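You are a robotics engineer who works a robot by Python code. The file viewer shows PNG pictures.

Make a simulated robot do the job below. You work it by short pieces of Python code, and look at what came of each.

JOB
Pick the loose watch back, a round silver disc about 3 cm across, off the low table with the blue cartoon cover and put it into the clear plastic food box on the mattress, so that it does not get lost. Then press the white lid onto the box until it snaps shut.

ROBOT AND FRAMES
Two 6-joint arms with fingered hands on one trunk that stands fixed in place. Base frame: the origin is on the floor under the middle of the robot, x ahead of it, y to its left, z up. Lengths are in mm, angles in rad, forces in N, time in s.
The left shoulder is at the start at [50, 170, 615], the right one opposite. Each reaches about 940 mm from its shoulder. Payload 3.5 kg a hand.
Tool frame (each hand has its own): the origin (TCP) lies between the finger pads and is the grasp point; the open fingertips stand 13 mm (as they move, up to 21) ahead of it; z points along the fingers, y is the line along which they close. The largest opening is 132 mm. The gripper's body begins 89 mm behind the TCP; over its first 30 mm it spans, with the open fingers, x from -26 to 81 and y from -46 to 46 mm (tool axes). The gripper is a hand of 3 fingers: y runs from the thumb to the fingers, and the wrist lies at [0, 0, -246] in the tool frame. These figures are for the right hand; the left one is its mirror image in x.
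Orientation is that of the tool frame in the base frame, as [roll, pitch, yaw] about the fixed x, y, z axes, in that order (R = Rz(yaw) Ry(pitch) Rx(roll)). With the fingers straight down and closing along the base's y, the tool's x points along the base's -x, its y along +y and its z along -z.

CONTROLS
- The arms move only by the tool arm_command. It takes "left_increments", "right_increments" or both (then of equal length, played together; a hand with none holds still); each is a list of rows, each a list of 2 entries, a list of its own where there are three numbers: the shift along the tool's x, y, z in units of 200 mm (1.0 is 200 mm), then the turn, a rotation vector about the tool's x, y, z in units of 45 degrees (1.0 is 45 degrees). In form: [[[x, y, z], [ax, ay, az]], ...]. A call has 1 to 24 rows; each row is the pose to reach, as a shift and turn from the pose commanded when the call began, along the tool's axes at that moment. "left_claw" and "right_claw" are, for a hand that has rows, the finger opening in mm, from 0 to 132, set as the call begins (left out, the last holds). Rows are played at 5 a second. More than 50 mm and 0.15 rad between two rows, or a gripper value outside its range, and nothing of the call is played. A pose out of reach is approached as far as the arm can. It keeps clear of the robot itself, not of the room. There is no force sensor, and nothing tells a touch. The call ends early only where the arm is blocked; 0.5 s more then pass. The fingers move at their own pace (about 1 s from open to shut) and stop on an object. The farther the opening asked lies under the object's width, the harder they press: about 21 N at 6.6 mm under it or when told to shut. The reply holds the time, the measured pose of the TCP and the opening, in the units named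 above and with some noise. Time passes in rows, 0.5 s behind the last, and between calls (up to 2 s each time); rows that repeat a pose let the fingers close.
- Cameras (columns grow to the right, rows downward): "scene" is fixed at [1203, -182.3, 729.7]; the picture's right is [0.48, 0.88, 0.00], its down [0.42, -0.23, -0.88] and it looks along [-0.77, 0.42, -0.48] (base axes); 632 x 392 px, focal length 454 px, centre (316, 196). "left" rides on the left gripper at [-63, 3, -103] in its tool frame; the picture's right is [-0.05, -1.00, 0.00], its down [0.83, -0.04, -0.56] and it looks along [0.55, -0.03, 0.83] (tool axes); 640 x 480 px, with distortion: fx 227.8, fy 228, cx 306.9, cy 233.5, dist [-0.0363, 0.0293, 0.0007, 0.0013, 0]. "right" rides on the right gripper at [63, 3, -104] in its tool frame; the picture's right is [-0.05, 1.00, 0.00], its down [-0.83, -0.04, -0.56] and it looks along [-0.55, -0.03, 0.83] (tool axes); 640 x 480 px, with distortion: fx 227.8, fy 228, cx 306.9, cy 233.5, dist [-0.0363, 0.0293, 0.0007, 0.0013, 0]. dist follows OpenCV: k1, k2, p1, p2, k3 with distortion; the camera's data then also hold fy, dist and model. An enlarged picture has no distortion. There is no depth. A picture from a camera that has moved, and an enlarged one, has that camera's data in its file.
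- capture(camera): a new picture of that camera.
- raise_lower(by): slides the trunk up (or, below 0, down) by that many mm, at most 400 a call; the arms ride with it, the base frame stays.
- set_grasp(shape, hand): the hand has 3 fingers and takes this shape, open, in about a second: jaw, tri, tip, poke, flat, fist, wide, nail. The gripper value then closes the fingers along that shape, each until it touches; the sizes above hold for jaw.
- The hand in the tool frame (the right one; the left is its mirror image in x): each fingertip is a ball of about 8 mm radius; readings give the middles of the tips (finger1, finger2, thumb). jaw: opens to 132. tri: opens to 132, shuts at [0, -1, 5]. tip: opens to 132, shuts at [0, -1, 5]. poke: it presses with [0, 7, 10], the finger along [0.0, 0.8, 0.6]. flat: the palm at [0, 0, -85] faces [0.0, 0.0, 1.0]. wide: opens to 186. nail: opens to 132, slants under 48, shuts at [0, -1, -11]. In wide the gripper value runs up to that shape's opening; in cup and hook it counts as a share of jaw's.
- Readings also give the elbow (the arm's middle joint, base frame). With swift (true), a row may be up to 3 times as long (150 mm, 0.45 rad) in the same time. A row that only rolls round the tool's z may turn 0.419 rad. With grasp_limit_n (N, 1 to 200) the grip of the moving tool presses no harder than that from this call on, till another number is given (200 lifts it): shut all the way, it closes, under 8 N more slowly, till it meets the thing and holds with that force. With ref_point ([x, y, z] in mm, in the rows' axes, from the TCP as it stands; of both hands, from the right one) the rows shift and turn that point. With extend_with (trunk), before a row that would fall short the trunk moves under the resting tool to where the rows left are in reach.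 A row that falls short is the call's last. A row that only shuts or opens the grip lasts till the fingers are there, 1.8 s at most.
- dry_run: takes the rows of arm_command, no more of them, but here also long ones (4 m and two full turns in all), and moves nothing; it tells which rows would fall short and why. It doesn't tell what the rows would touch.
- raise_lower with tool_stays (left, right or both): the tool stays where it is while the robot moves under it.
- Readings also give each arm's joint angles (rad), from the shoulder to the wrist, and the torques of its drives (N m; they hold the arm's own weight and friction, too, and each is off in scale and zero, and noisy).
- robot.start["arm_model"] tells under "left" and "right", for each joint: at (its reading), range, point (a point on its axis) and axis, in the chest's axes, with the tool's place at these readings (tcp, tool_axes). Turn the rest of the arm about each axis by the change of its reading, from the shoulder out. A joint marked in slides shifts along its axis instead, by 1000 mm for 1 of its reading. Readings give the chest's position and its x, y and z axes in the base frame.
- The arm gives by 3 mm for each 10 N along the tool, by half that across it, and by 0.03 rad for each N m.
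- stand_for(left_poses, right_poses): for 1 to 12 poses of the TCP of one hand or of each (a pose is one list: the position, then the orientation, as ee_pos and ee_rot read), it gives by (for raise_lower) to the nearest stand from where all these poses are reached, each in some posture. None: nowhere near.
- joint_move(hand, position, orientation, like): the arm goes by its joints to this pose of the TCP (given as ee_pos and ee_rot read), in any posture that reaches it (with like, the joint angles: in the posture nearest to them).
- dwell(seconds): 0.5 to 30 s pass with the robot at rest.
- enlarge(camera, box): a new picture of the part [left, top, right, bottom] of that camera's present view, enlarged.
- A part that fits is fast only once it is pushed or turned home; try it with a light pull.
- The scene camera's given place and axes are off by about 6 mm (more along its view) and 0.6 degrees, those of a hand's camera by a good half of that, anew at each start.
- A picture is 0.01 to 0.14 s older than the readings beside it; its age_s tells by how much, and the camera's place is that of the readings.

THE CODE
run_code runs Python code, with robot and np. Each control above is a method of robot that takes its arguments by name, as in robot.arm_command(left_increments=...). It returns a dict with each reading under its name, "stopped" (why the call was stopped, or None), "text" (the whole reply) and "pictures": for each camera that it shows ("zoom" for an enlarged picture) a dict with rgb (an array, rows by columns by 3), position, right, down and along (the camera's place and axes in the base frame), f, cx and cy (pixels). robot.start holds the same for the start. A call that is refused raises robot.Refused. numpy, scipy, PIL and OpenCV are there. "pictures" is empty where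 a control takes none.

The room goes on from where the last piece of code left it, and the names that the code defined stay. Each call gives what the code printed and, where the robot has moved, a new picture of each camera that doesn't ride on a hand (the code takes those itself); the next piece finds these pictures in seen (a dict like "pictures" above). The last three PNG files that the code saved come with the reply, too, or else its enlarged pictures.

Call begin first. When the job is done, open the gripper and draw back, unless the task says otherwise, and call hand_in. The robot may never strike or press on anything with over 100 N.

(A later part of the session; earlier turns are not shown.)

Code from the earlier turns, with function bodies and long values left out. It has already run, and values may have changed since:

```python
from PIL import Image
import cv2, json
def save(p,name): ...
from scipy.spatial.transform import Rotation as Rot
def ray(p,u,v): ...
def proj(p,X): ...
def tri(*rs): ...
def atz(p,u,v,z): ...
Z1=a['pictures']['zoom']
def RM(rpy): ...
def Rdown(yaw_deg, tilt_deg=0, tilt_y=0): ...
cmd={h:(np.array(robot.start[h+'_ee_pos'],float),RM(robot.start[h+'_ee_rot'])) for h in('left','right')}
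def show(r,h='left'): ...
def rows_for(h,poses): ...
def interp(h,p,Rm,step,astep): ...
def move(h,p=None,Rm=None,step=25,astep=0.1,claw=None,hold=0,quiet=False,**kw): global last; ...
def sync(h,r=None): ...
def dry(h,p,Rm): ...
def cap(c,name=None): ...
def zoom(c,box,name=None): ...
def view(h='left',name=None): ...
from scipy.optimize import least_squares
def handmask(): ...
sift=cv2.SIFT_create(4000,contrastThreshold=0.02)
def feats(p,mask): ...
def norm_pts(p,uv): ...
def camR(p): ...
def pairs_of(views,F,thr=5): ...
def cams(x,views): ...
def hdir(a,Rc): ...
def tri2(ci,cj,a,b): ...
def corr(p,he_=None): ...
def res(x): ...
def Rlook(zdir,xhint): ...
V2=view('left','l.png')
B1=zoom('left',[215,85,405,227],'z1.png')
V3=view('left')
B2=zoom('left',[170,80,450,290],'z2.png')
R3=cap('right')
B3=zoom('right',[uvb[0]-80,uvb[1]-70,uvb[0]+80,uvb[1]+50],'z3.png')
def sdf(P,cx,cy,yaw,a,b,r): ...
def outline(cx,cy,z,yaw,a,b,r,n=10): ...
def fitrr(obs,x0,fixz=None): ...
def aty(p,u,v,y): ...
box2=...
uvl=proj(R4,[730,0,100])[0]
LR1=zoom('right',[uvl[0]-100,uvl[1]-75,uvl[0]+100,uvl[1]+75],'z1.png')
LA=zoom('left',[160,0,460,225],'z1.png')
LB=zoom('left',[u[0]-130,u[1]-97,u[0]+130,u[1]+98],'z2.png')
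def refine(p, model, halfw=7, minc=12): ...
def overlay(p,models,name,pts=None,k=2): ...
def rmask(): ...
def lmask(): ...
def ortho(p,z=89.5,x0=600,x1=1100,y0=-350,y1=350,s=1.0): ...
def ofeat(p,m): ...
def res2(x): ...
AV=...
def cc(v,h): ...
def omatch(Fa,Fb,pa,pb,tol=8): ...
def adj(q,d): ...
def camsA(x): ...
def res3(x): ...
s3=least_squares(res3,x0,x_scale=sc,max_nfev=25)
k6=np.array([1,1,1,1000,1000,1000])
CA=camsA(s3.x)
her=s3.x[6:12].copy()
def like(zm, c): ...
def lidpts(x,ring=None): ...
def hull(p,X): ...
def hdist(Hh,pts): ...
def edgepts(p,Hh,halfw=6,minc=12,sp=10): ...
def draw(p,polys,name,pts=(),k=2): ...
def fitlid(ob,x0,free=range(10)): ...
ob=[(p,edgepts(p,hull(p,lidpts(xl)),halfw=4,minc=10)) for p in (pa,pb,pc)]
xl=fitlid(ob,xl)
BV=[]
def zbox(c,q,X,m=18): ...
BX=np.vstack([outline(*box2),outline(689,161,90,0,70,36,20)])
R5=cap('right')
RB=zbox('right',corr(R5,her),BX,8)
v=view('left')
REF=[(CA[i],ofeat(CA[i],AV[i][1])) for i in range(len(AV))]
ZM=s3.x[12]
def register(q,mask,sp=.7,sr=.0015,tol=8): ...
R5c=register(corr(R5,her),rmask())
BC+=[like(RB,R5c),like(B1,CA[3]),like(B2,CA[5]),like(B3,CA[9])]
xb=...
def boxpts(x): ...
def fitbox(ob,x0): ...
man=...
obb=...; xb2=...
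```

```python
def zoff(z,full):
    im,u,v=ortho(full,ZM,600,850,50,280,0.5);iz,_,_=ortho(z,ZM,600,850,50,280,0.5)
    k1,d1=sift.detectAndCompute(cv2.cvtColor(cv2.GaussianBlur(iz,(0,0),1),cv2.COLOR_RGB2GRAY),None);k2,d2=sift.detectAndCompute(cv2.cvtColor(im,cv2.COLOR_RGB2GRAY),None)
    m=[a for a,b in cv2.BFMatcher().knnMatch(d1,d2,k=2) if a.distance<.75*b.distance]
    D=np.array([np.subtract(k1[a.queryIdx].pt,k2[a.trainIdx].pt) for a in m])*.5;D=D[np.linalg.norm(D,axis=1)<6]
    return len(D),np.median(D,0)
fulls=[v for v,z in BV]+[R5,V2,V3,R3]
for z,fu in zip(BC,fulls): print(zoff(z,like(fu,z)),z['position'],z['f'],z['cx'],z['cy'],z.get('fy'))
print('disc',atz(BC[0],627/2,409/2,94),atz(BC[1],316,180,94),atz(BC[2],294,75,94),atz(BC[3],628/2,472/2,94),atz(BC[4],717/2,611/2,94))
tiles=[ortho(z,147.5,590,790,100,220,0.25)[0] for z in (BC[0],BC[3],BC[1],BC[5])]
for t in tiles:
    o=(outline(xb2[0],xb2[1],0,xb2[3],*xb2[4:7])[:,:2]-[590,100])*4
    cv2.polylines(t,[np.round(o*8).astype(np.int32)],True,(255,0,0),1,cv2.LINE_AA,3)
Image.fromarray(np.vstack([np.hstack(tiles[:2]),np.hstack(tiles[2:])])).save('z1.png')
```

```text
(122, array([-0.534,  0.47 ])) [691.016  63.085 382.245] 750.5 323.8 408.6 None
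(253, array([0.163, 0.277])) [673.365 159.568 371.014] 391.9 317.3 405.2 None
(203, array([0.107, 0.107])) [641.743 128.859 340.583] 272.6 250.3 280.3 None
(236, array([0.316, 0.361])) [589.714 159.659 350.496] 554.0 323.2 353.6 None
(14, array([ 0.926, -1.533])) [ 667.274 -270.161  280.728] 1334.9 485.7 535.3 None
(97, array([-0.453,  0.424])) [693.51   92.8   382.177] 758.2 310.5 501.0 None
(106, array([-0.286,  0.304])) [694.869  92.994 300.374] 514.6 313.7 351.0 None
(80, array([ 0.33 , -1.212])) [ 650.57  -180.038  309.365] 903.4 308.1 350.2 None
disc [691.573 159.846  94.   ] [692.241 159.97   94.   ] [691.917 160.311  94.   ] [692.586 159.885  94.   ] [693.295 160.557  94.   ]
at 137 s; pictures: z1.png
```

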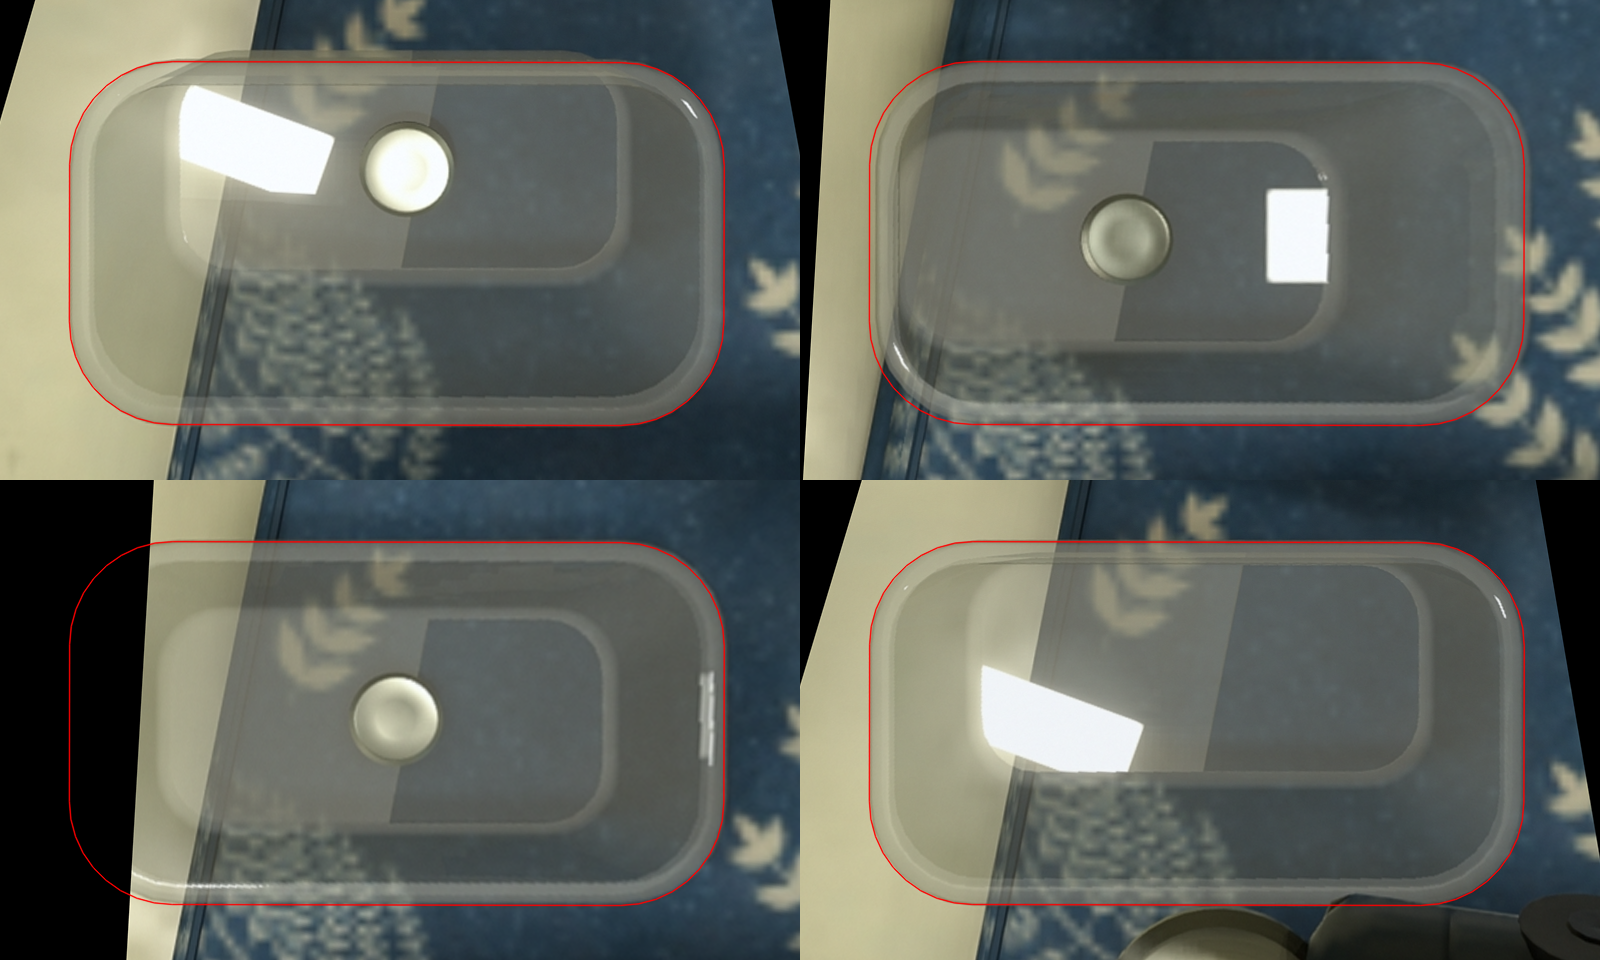

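```python
def like(zm,c):
    q=dict(zm)
    for k in('position','right','down','along'): q[k]=c[k]
    if 'dist' not in zm and not zm.get('fixed'):
        k=zm['f']/c['f'];q['cx']=zm['cx']+.5*k;q['cy']=zm['cy']+.5*k;q['fy']=zm['f']*c.get('fy',c['f'])/c['f'];q['fixed']=True
    return q
BC=[like(z,like(fu,z)) for z,fu in zip(BC,fulls)]
print('disc',atz(BC[0],627/2,409/2,94),atz(BC[1],316,180,94),atz(BC[2],294,75,94),atz(BC[3],628/2,472/2,94),atz(BC[4],717/2,611/2,94))
xb2=fitbox([(p,list(o[1])+man.get(i,[])) for i,(p,o) in enumerate(zip(BC,obb))],xb2)
for hw in (5,3):
    obb=[(p,edgepts(p,hull(p,boxpts(xb2)),halfw=hw,minc=4)) for p in BC]
    xb2=fitbox(obb,xb2)
for i in (3,4): print(hdist(hull(BC[i],boxpts(xb2)),man[i][:6])*np.linalg.norm(BC[i]['position']-xb2[:3])/BC[i]['f'])
pa,pb,pc=like(LA,CA[0]),like(LB,CA[2]),like(LR1,CA[10])
xl=fitlid([(p,o[1]) for p,o in zip((pa,pb,pc),ob)],xl)
for t in (5,6,7,8): print(t,end=' '); dry('left',[728,0.4,105],Rdown(0,t))
```

```text
disc [692.243 159.3    94.   ] [691.919 159.424  94.   ] [691.694 159.828  94.   ] [692.05  159.266  94.   ] [692.563 163.212  94.   ]
[689.46  160.149 150.378   0.002  80.975  45.     25.046   5.687  69.797
  37.991  -0.001   0.004] [-0.072  0.22   0.1  ] 0.1662794640074094
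[689.565 160.019 149.982   0.002  81.174  45.089  25.625   3.796  70.518
  37.101   0.009   0.003] [0.544 0.193 0.093] 0.18933576443765052
[689.593 160.035 149.983   0.002  81.17   45.05   25.464   4.839  70.568
  37.062   0.009   0.004] [0.512 0.226 0.124] 0.16871891621411372
[-0.544 -0.249 -0.228 -0.409 -0.777  0.311]
[-0.348 -0.373 -0.567 -0.437 -0.348 -0.373]
[729.311   0.073  94.367] [ 0.864 -3.917 -0.011] [84.377 48.723 29.144 14.683] med 0.14372018001755268
5 every row is in reach
left fingertips at the last pose, as now bent (base frame): [[718.0, -73.0, 99.0], [742.0, -73.0, 101.0], [730.0, 76.0, 101.0]]
6 every row is in reach
left fingertips at the last pose, as now bent (base frame): [[718.0, -73.0, 99.0], [742.0, -73.0, 101.0], [730.0, 76.0, 101.0]]
7 every row is in reach
left fingertips at the last pose, as now bent (base frame): [[718.0, -73.0, 99.0], [742.0, -73.0, 102.0], [730.0, 76.0, 101.0]]
8 every row is in reach
left fingertips at the last pose, as now bent (base frame): [[718.0, -73.0, 98.0], [742.0, -73.0, 102.0], [730.0, 76.0, 101.0]]
at 137 s; pictures: scene
```

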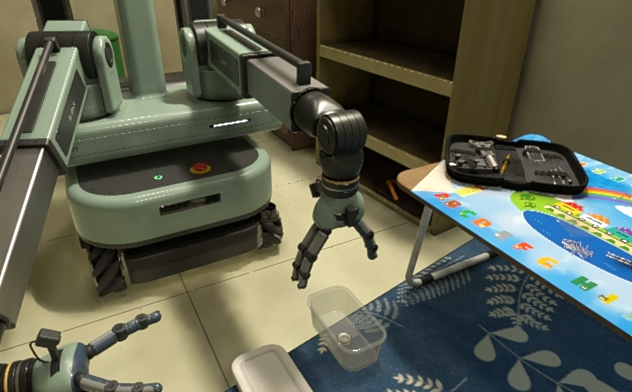

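```python
r=move('left',[728,0,220],Rdown(0,6),step=25,claw=116)
r=move('left',[728,0,135],Rdown(0,6),step=15,hold=1)
r=move('left',[728,0,106],Rdown(0,6),step=6,hold=3)
print(r['left_fingertips'])
G0=view('left','l.png')
G1=zoom('right',[uvl[0]-100,uvl[1]-85,uvl[0]+100,uvl[1]+65],'z1.png')
```

```text
left t 139.5 pos [730.5  -0.5 219.3] err [ 2.5 -0.5 -0.7] roterr [0.003 0.004 0.004] w 114.7 stop None
   q [-0.255, 1.496, 0.0, 0.258, -0.026, -1.398, -1.311] tau [0.13, 15.08, -0.25, -2.28, 0.05, 0.16, -0.15] chest [0.8, 0.2, 517.4]
left t 141.2 pos [730.3   1.2 137.2] err [2.3 1.2 2.2] roterr [0.001 0.004 0.004] w 114.7 stop None
   q [-0.255, 1.375, 0.0, 0.271, -0.026, -1.276, -1.307] tau [0.27, 14.47, -0.23, -5.29, -0.02, 0.18, -0.16] chest [0.8, 0.2, 517.5]
left t 142.9 pos [728.5   0.4 107.1] err [0.5 0.4 1.1] roterr [0.001 0.004 0.004] w 114.7 stop None
   q [-0.253, 1.332, 0.0, 0.276, -0.026, -1.234, -1.307] tau [0.33, 14.66, -0.28, -5.7, -0.04, 0.14, -0.13] chest [0.8, 0.2, 517.4]
[[-11.9, 66.6, 5.8], [12.0, 65.9, 5.1], [0.0, -67.5, 4.2]]
at 143 s; pictures: scene, l.png, z1.png
```

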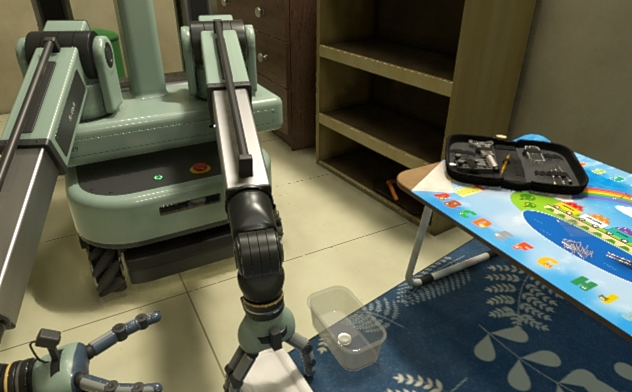

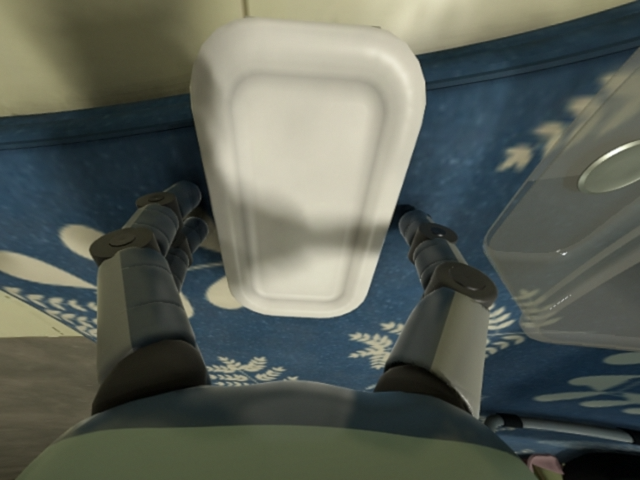

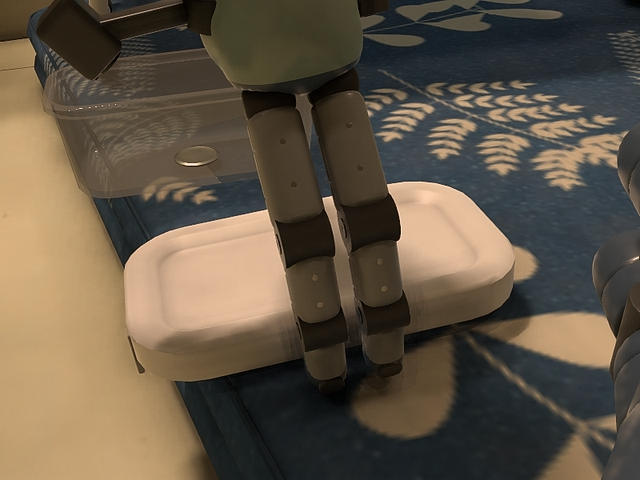

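```python
r=move('left',claw=101,hold=3,grasp_limit_n=12)
r=move('left',claw=92,hold=5)
print(r['left_fingertips'])
G1=zoom('right',[uvl[0]-100,uvl[1]-85,uvl[0]+100,uvl[1]+65],'z1.png')
r=move('left',[728,0,120],step=4,hold=4)
print(r['left_fingertips'])
G2=zoom('right',[uvl[0]-100,uvl[1]-85,uvl[0]+100,uvl[1]+65],'z2.png')
G0=view('left','l.png')
```

```text
left t 144.5 pos [728.5   0.5 107.2] err [0.5 0.5 1.2] roterr [0.001 0.004 0.004] w 100.6 stop None
   q [-0.253, 1.332, 0.0, 0.276, -0.026, -1.234, -1.307] tau [0.06, 14.75, -0.56, -6.27, 0.01, 0.08, -0.14] chest [0.8, 0.2, 517.4]
left t 146.8 pos [728.6   0.5 107.2] err [0.6 0.5 1.2] roterr [0.001 0.004 0.004] w 94.2 stop None
   q [-0.253, 1.332, 0.0, 0.276, -0.026, -1.234, -1.307] tau [0.24, 14.76, -0.37, -5.96, -0.03, 0.2, -0.13] chest [0.8, 0.2, 517.4]
[[-12.4, 55.3, 5.4], [11.9, 55.8, 5.8], [0.1, -54.4, 4.3]]
left t 149.0 pos [728.   -0.4 119.3] err [ 0.  -0.4 -0.7] roterr [0.001 0.004 0.004] w 92.6 stop None
   q [-0.255, 1.349, 0.0, 0.272, -0.026, -1.251, -1.306] tau [0.12, 15.12, -0.36, -5.69, -0.07, 0.12, -0.15] chest [0.8, 0.2, 517.4]
[[-12.4, 55.3, 5.4], [11.7, 55.1, 5.0], [0.7, -55.9, 4.3]]
at 149 s; pictures: scene, z1.png, z2.png, l.png
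```

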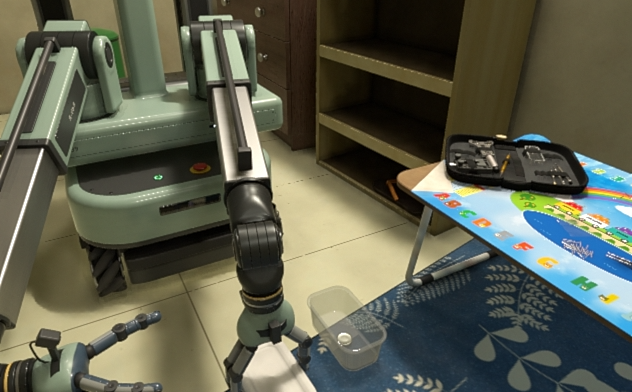

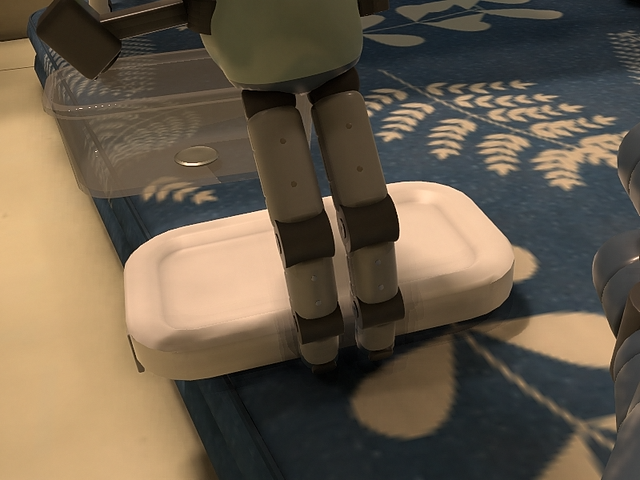

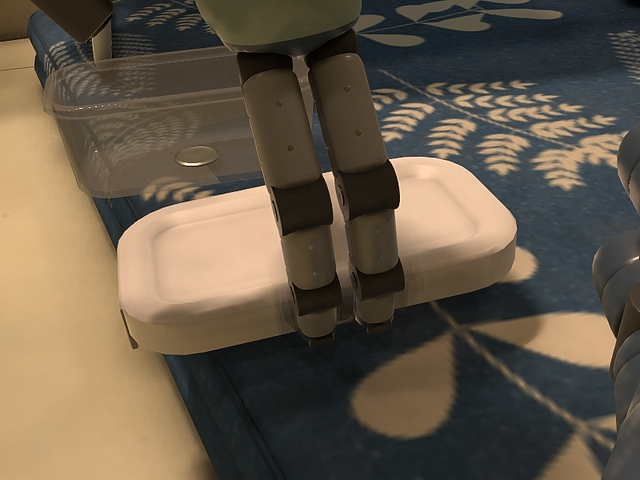

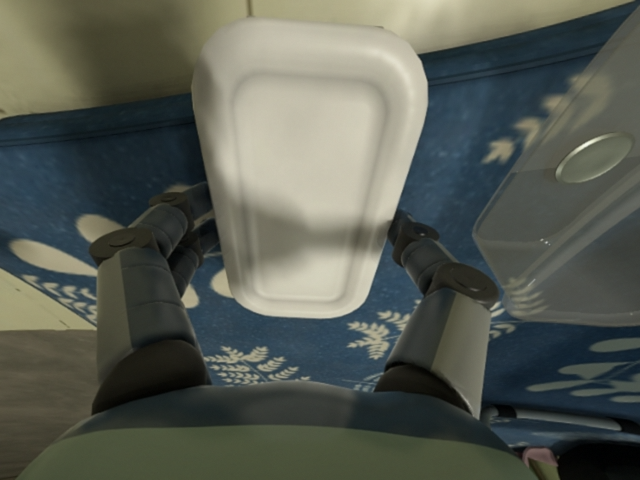

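```python
r=move('left',claw=88,hold=5)
print(r['left_fingertips'])
if r['left_grip_width']>90:
    r=move('left',[728,0,200],step=10,hold=1)
    r=move('left',[700,60,320],Rdown(0,2.1),step=12,hold=2)
    print(r['left_fingertips'])
    R6=cap('right','r.png')
    G2=zbox('right',corr(R6,her),lidpts(np.r_[700,60,305,0,0,0,xl[6:]]),20);save(G2,'z2.png')
    G0=view('left','l.png')
```

```text
left t 150.4 pos [728.   -0.4 119.3] err [ 0.  -0.4 -0.7] roterr [0.001 0.004 0.004] w 92.5 stop None
   q [-0.255, 1.349, 0.0, 0.272, -0.026, -1.251, -1.306] tau [-0.04, 15.28, -0.4, -5.7, -0.04, 0.13, -0.14] chest [0.8, 0.2, 517.4]
[[-11.3, 54.1, 5.0], [12.9, 54.3, 5.1], [0.2, -54.7, 3.8]]
left t 152.5 pos [728.1   1.1 201.6] err [0.1 1.1 1.6] roterr [0.001 0.004 0.004] w 92.5 stop None
   q [-0.253, 1.466, 0.0, 0.258, -0.026, -1.367, -1.311] tau [0.27, 15.36, -0.33, -2.68, -0.01, 0.01, -0.17] chest [0.8, 0.2, 517.4]
left t 155.4 pos [700.9  59.3 323. ] err [ 0.9 -0.7  3. ] roterr [ 0.003 -0.003  0.001] w 92.5 stop None
   q [-0.173, 1.649, 0.0, 0.232, -0.009, -1.613, -1.398] tau [0.57, 14.85, -0.34, 1.02, -0.07, -0.01, -0.15] chest [0.8, 0.2, 517.4]
[[-11.3, 54.1, 5.0], [12.9, 54.3, 5.1], [0.2, -54.7, 3.8]]
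at 155 s; pictures: scene, r.png, z2.png, l.png
```

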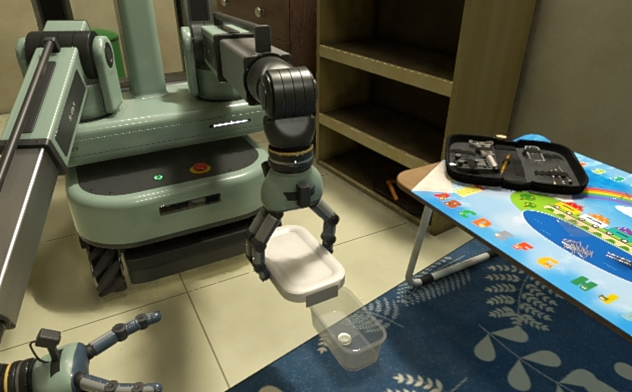

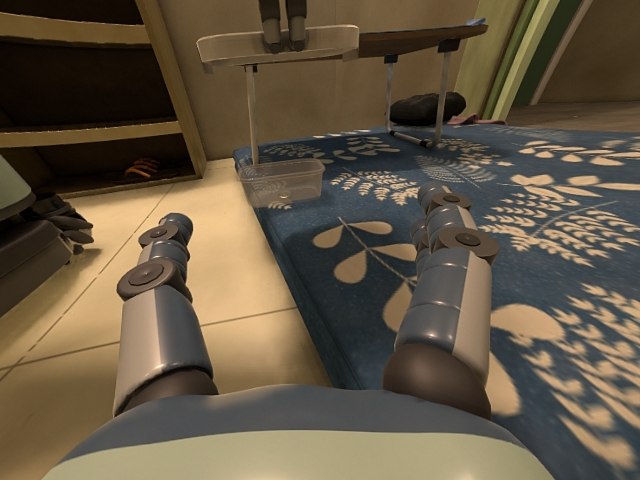

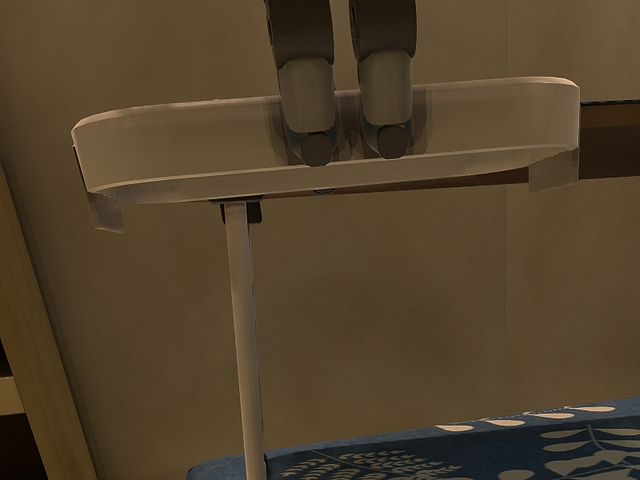

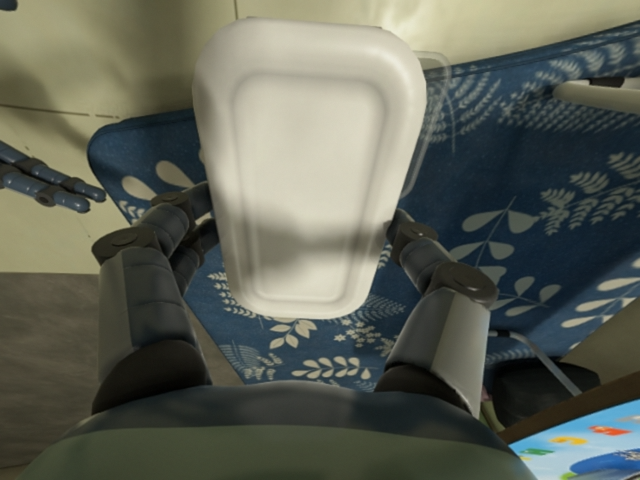

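```python
r=move('left',[689,160,260],Rdown(0,2.1),step=12,hold=1)
r=move('left',[689,160,190],Rdown(0,2.1),step=10,hold=2)
Rv=Rlook([0.45,0.89,0],[1,0,0])
dry('right',[680,-100,240],Rlook([0.3,0.95,0],[0,0,1]));dry('right',[680,-100,240],Rv);dry('right',[688,-30,195],Rv)
```

```text
left t 158.0 pos [689.2 159.4 260.2] err [ 0.2 -0.6  0.2] roterr [ 0.002 -0.     0.003] w 92.5 stop None
   q [-0.017, 1.553, 0.0, 0.211, -0.003, -1.517, -1.552] tau [0.37, 14.13, -0.24, -0.87, -0.05, 0.04, -0.2] chest [0.8, 0.3, 517.4]
left t 159.9 pos [690.9 159.4 190.7] err [ 1.9 -0.6  0.7] roterr [ 0.004 -0.     0.003] w 92.5 stop None
   q [-0.017, 1.445, 0.0, 0.218, -0.003, -1.407, -1.552] tau [0.19, 13.58, -0.18, -3.23, -0.01, 0.15, -0.16] chest [0.8, 0.3, 517.4]
every row is in reach
right fingertips at the last pose, as now bent (base frame): [[752.0, -117.0, 252.0], [752.0, -117.0, 228.0], [609.0, -73.0, 239.0]]
every row is in reach
right fingertips at the last pose, as now bent (base frame): [[693.0, -100.0, 165.0], [672.0, -89.0, 165.0], [681.0, -96.0, 314.0]]
every row is in reach
right fingertips at the last pose, as now bent (base frame): [[701.0, -30.0, 120.0], [680.0, -19.0, 120.0], [689.0, -26.0, 269.0]]
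at 160 s; pictures: scene
```

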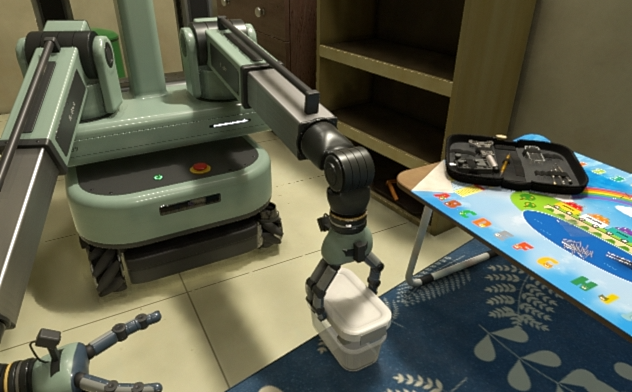

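```python
LX=np.vstack([lidpts(np.r_[690,160,177,0,0,0,xl[6:]]),boxpts(xb2)])
R7=cap('right');R7c=register(corr(R7,her),rmask());ZA=like(zbox('right',R7c,LX,10),R7c)
r=move('right',[670,-110,245],Rlook([0.3,0.95,0],[0,0,1]),step=25)
r=move('right',[680,-100,240],Rv,step=25,astep=0.14)
r=move('right',[688,-30,192],Rv,step=15,hold=2)
R8=cap('right','r.png');R8c=corr(R8,her);ZBv=like(zbox('right',R8c,LX,10),R8c)
S1=cap('scene');SZ=like(zbox('scene',S1,LX,8),S1)
save(ZBv,'z1.png');Image.fromarray(SZ['rgb']).resize((1264,784),Image.LANCZOS).save('z2.png')
G0=view('left')
```

```text
reg 1359 [-0.606 -0.685  0.406 -0.404  0.037  0.646] 0.27241120785011097
right t 161.1 pos [ 670.2 -108.6  244.6] err [ 0.2  1.4 -0.4] roterr [-0.004 -0.002 -0.001] w 131.8 stop None
   q [0.309, 1.129, 0.0, 0.213, 1.567, -1.571, -0.445] tau [-0.19, 13.15, 0.33, -10.71, 1.0, -0.33, 0.14] chest [0.8, 0.3, 517.4]
right t 163.9 pos [680.9 -99.1 240.6] err [0.9 0.9 0.6] roterr [-0.003 -0.004 -0.002] w 131.8 stop None
   q [0.279, 1.1, 0.0, 0.188, 1.656, -1.403, 1.086] tau [-0.41, 13.6, 0.54, -11.11, 0.78, -0.38, 0.23] chest [0.8, 0.3, 517.4]
right t 165.6 pos [687.9 -27.6 192.3] err [-0.1  2.4  0.3] roterr [-0.003 -0.008  0.001] w 131.8 stop None
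   q [0.148, 1.023, 0.0, 0.202, 1.742, -1.3, 0.993] tau [-0.34, 12.64, 0.71, -13.05, 0.75, -0.41, 0.19] chest [0.8, 0.4, 517.4]
at 166 s; pictures: scene, r.png, z1.png, z2.png
```

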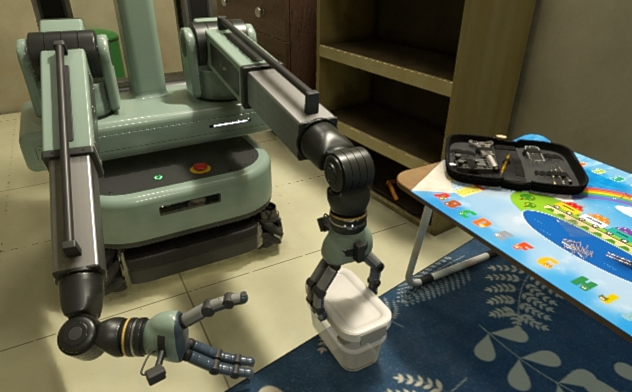

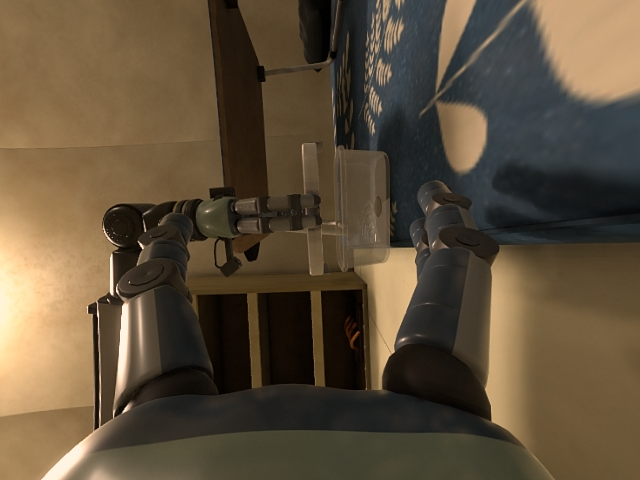

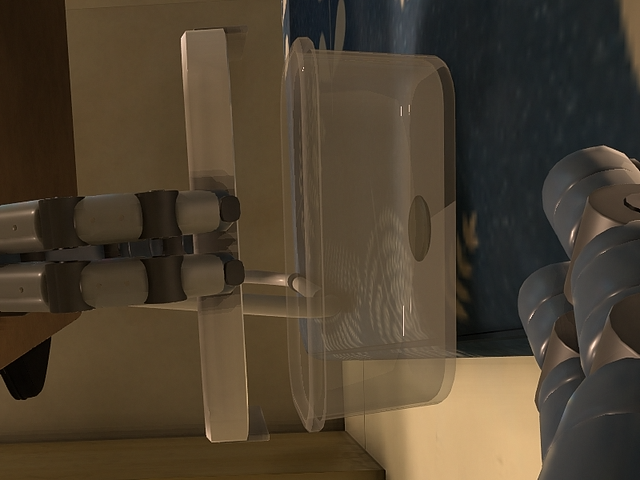

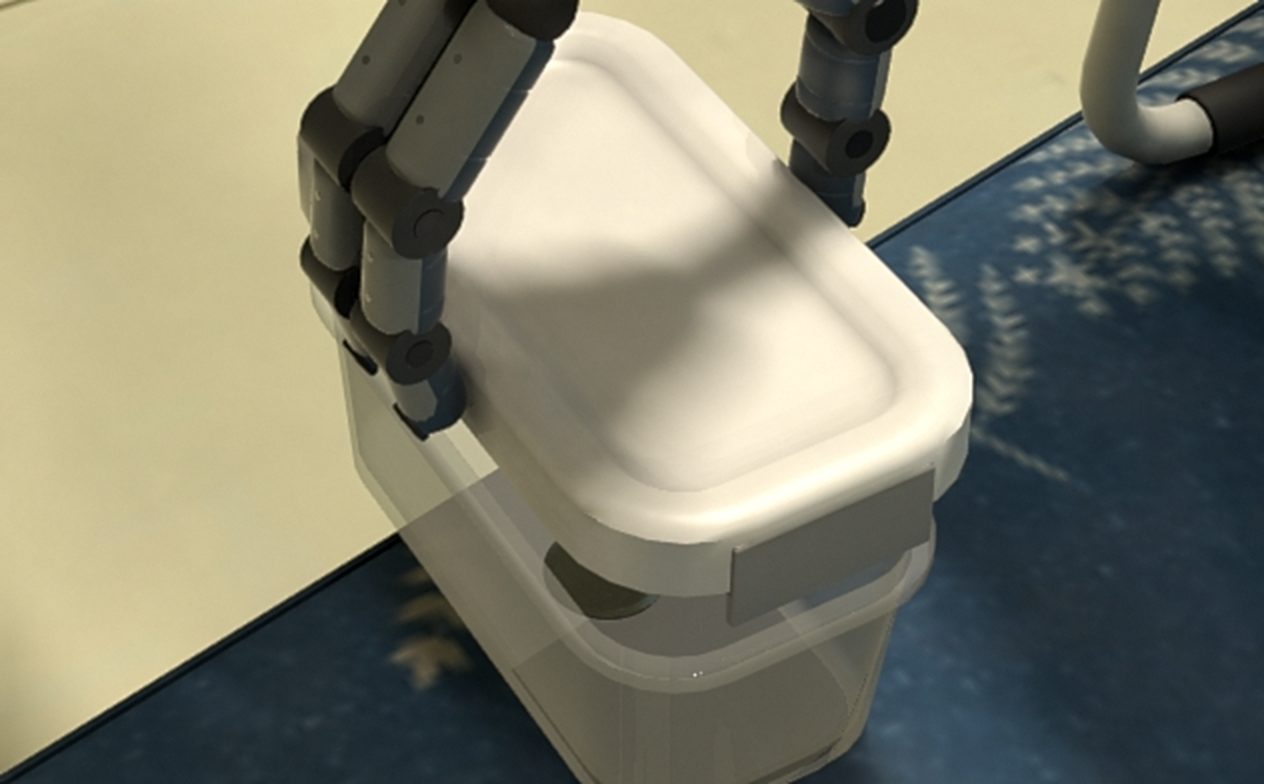

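```python
# register a camera on the (unmoved) box silhouette
def regbox(p,keep,sp,sr,hws=(12,6,3)):
    d=np.zeros(6)
    for hw in hws:
        q=adj(p,d);pts=[u for u in edgepts(q,hull(q,boxpts(xb2)),halfw=hw,minc=4,sp=6) if keep(u)]
        f=lambda d:np.r_[hdist(hull(adj(p,d),boxpts(xb2)),pts),d[:3]/sp,d[3:]/sr]
        st=np.array([.2,.2,.2,.0003,.0003,.0003])
        d=least_squares(f,d,loss='cauchy',x_scale=st,jac=lambda y:np.stack([(f(y+e)-f(y-e))/(2*e.sum()) for e in np.diag(st)],1)).x
    print('regbox',len(pts),d*k6);return adj(p,d),pts
SW=like(zoom('scene',[300,230,562,392]),S1)
SWc=register(SW,np.full(SW['rgb'].shape[:2],255,np.uint8),sp=6,sr=.012,tol=25)
Z1c=like(Z1,like(S1,SWc))
Z1r,pts=regbox(Z1c,lambda u:True,2,.003,(6,4,3))
draw(Z1r,[(hull(Z1c,boxpts(xb2)),(0,255,0)),(hull(Z1r,boxpts(xb2)),(255,0,0))],'z3.png',pts)
Sc=like(S1,Z1r)
ZBr,pts=regbox(ZBv,lambda u:True,1,.004,(8,5,3))
R8r=like(R8,ZBr)
def lidmask():
    m=lmask();cv2.fillPoly(m,[np.array([(180,0),(440,0),(440,120),(400,330),(215,330),(180,120)])],0);return m
G0c=register(corr(G0),lidmask())
LZ=like(zoom('left',[90,0,530,330]),G0c)
xh=np.r_[691,159.4,177.5,0,0,0,xl[6:]]
ps=[LZ,ZA,ZBr,like(SZ,Sc)]
for hw in (10,5,3):
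    obl=[(p,edgepts(p,hull(p,lidpts(xh)),halfw=hw,minc=8)) for p in ps]
    xh=fitlid(obl,xh,range(6))
xh2=fitlid(obl,xh)
draw(ZBr,[(hull(ZBr,boxpts(xb2)),(0,255,0)),(hull(ZBr,lidpts(xh)),(255,0,0))],'z1.png',obl[2][1])
draw(ps[3],[(hull(ps[3],boxpts(xb2)),(0,255,0)),(hull(ps[3],lidpts(xh)),(255,0,0))],'z2.png',obl[3][1])
draw(ps[0],[(hull(ps[0],lidpts(xh)),(255,0,0))],'z3.png',obl[0][1])
```

```text
reg 82 [-4.513  6.832  0.611  0.328 -2.64   5.807] 0.5667057059362872
regbox 103 [ 0.061  0.334 -0.065  0.518 -0.513  2.056]
regbox 142 [-0.208  0.532 -0.759  1.724  4.497  2.609]
reg 228 [ 1.189 -0.959 -1.153 -1.247 -0.386  0.39 ] 0.40270326960951436
[690.953 160.738 177.061] [ 0.995 -0.963 -0.238] [84.377 48.723 29.144 14.683] med 0.2526880142164334
[690.96  160.756 177.05 ] [ 0.988 -0.979 -0.212] [84.377 48.723 29.144 14.683] med 0.23055138015022836
[691.008 160.765 177.06 ] [ 0.971 -0.99  -0.205] [84.377 48.723 29.144 14.683] med 0.22708150048396902
[691.132 160.781 177.018] [ 0.918 -0.997 -0.224] [84.63  48.782 29.423 14.699] med 0.19693846754773686
at 166 s; pictures: z1.png, z2.png, z3.png
```

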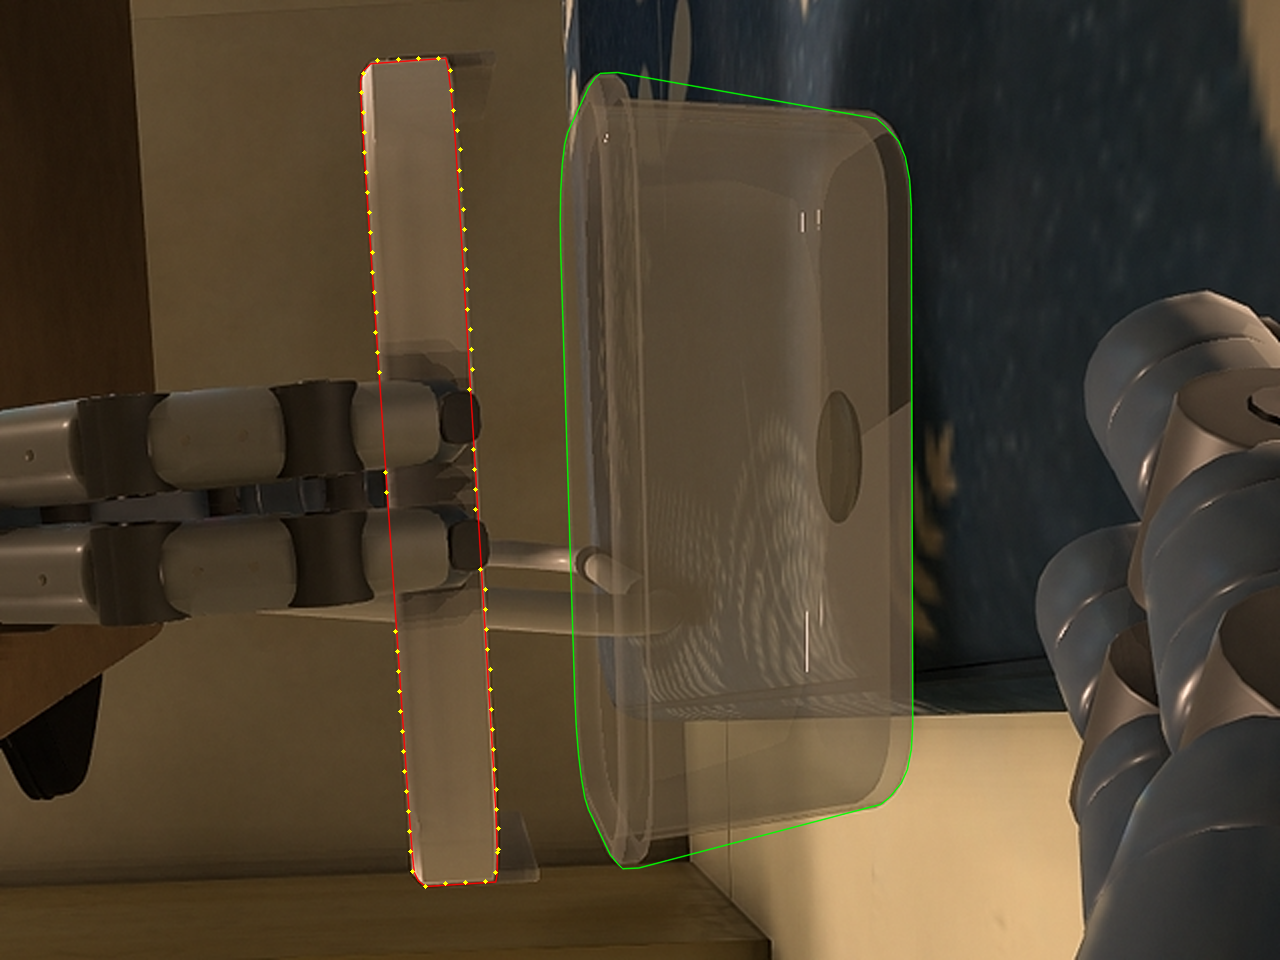

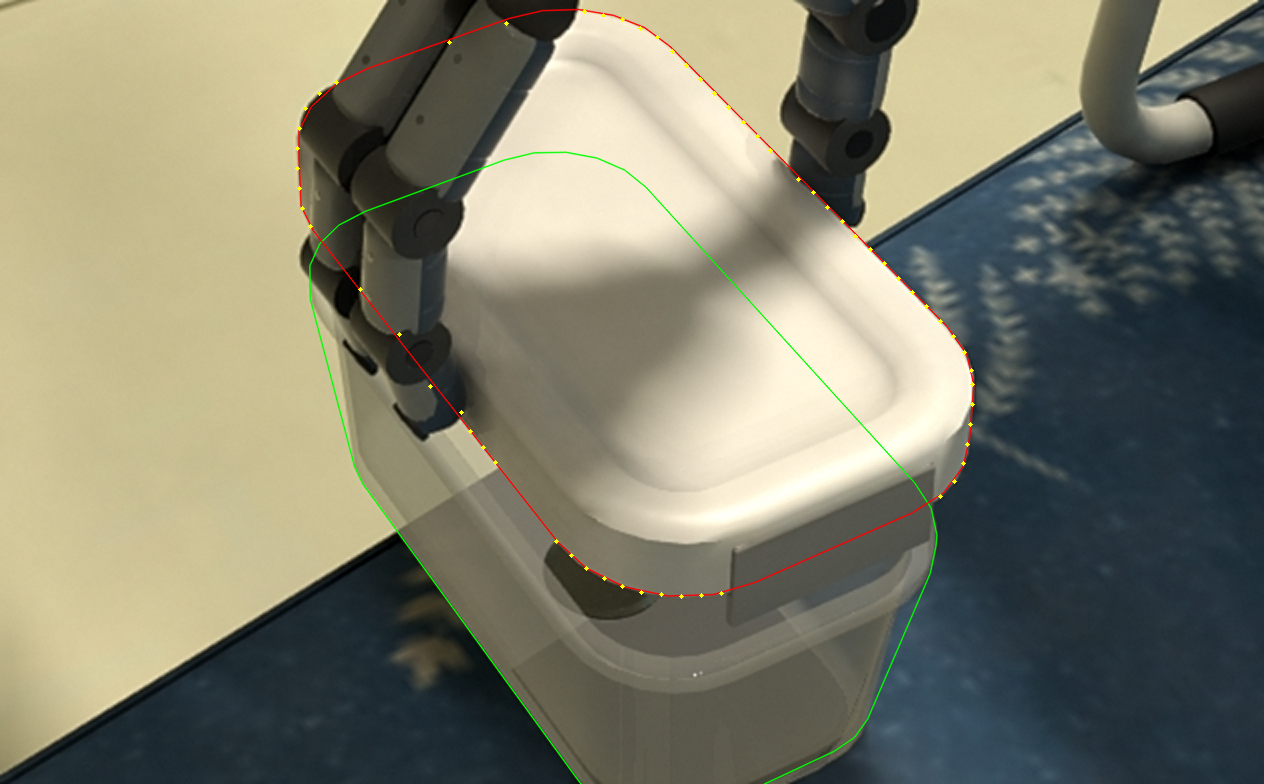

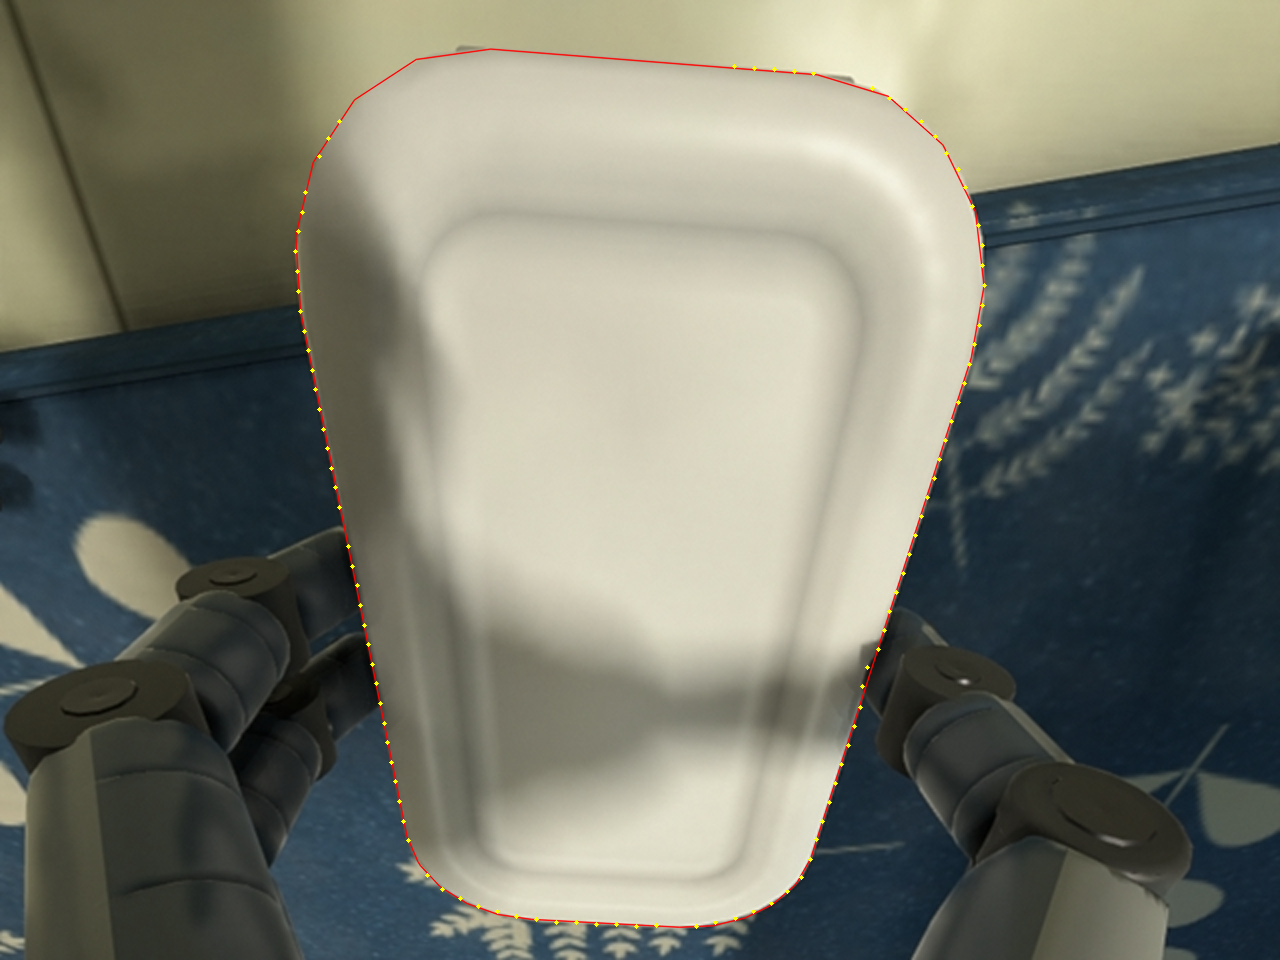

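```python
def side(name=None,box_=None):
    return like(zoom('right',[250,135,446,282]),R8r)
def measure(guess,useleft=True):
    ps=[side(),like(zoom('scene',[280,262,440,361]),Sc)]
    if useleft:
        g=view('left');ps.append(like(zoom('left',[90,0,530,330]),register(corr(g),lidmask())))
    x=guess.copy()
    import io,contextlib
    for hw in (8,4,3):
        obl=[(p,edgepts(p,hull(p,lidpts(x)),halfw=hw,minc=8)) for p in ps]
        with contextlib.redirect_stdout(io.StringIO()): x=fitlid(obl,x,range(6))
    print('lid',x[:3],np.degrees(x[3:6]))
    return x,ps,obl
def sideimg(p,name):
    Image.fromarray(cv2.resize(np.ascontiguousarray(np.rot90(p['rgb'],-1)[100:560]),None,fx=2.4,fy=2.4,interpolation=cv2.INTER_CUBIC)).save(name)
def tgt(z): return np.r_[689.6,160.1,z,np.radians([0.1,0.1,0.1]),xl[6:]]
def lidmove(x,t,gain=1.,**kw):
    dR=Rot.from_euler('xyz',t[3:6])*Rot.from_euler('xyz',x[3:6]).inv()
    dR=Rot.from_rotvec(dR.as_rotvec()*gain).as_matrix()
    p,Rm=cmd['left']
    return move('left',x[:3]+dR@(p-x[:3])+(t[:3]-x[:3])*gain,dR@Rm,**kw)
r=lidmove(xh,tgt(165),step=4,hold=4)
xh,ps,obl=measure(tgt(165))
sideimg(ps[0],'z1.png');save(ps[1],'z2.png')
```

```text
left t 167.3 pos [688.7 159.3 179.2] err [ 0.858 -0.222  1.214] roterr [ 0.006  0.001 -0.004] w 92.6 stop None
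   q [-0.012, 1.426, 0.0, 0.22, 0.009, -1.405, -1.559] tau [0.03, 14.11, -0.36, -3.58, 0.01, 0.04, -0.15] chest [0.8, 0.4, 517.4]
reg 243 [ 1.427 -0.676 -1.443 -0.689 -0.365 -1.153] 0.41153665029545466
lid [687.832 160.572 164.861] [ 0.393  0.184 -0.156]
at 167 s; pictures: scene, z1.png, z2.png
```

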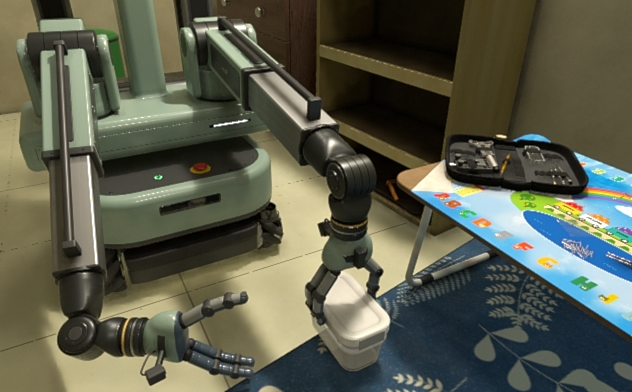

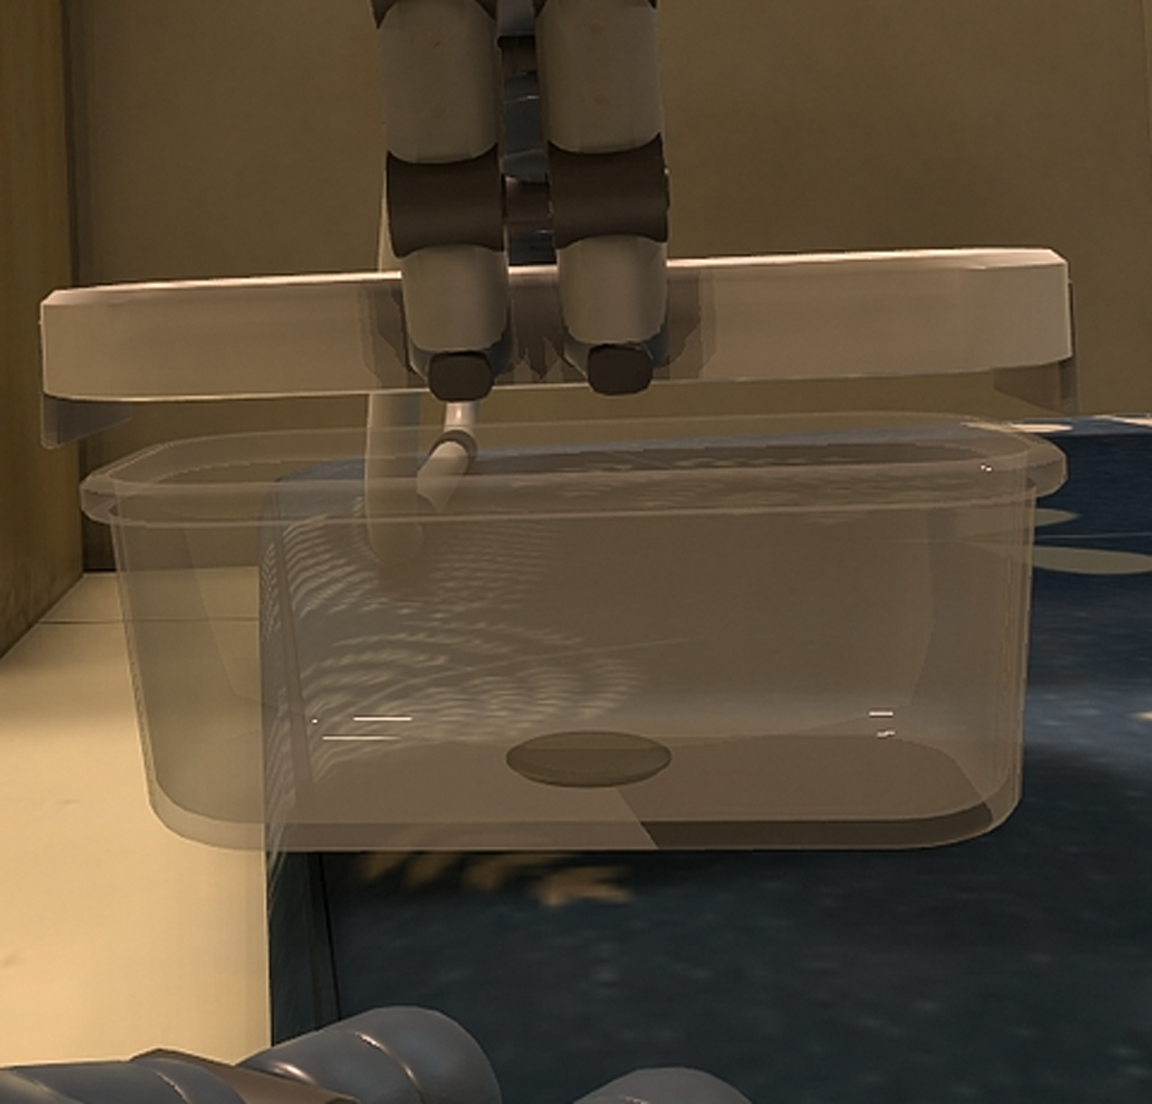

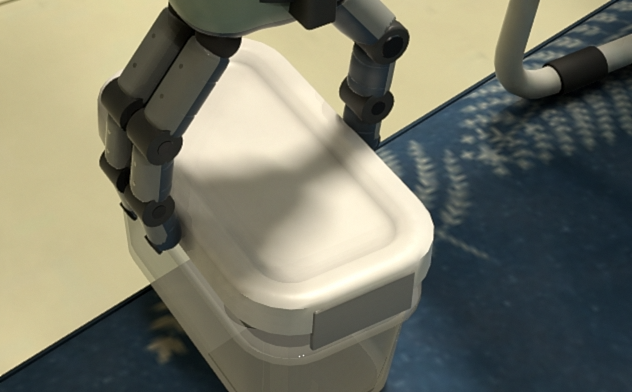

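```python
r=lidmove(xh,tgt(161.5),gain=0.9,step=2,hold=4)
xh,ps,obl=measure(tgt(161.5))
if abs(xh[0]-689.6)<1.5:
    r=lidmove(xh,np.r_[(tgt(0)[:2]+xh[:2])/2,154,xh[3:]],step=2,hold=4)
    xh,ps,obl=measure(tgt(154))
sideimg(ps[0],'z1.png');save(ps[1],'z2.png')
```

```text
left t 168.6 pos [689.5 159.6 176.1] err [0.08  0.443 1.135] roterr [ 0.001 -0.004  0.   ] w 92.6 stop None
   q [-0.009, 1.422, 0.0, 0.222, 0.019, -1.398, -1.557] tau [-0.01, 14.27, -0.19, -3.82, 0.0, 0.02, -0.15] chest [0.8, 0.4, 517.4]
reg 290 [ 0.779  0.184 -0.213 -0.901 -0.948  0.892] 0.330702175408002
lid [688.866 159.847 162.623] [-0.18  -0.053  0.109]
left t 170.5 pos [690.9 159.7 166.6] err [1.113 0.416 0.258] roterr [ 0.001 -0.004  0.   ] w 92.6 stop None
   q [-0.009, 1.408, 0.0, 0.223, 0.019, -1.386, -1.559] tau [0.38, 14.22, -0.35, -4.56, 0.0, 0.04, -0.14] chest [0.8, 0.4, 517.4]
reg 335 [ 0.767 -0.096 -1.201 -0.389 -0.284 -1.697] 0.3227442979594659
lid [690.475 160.203 153.581] [-0.185 -0.052  0.105]
at 171 s; pictures: scene, z1.png, z2.png
```

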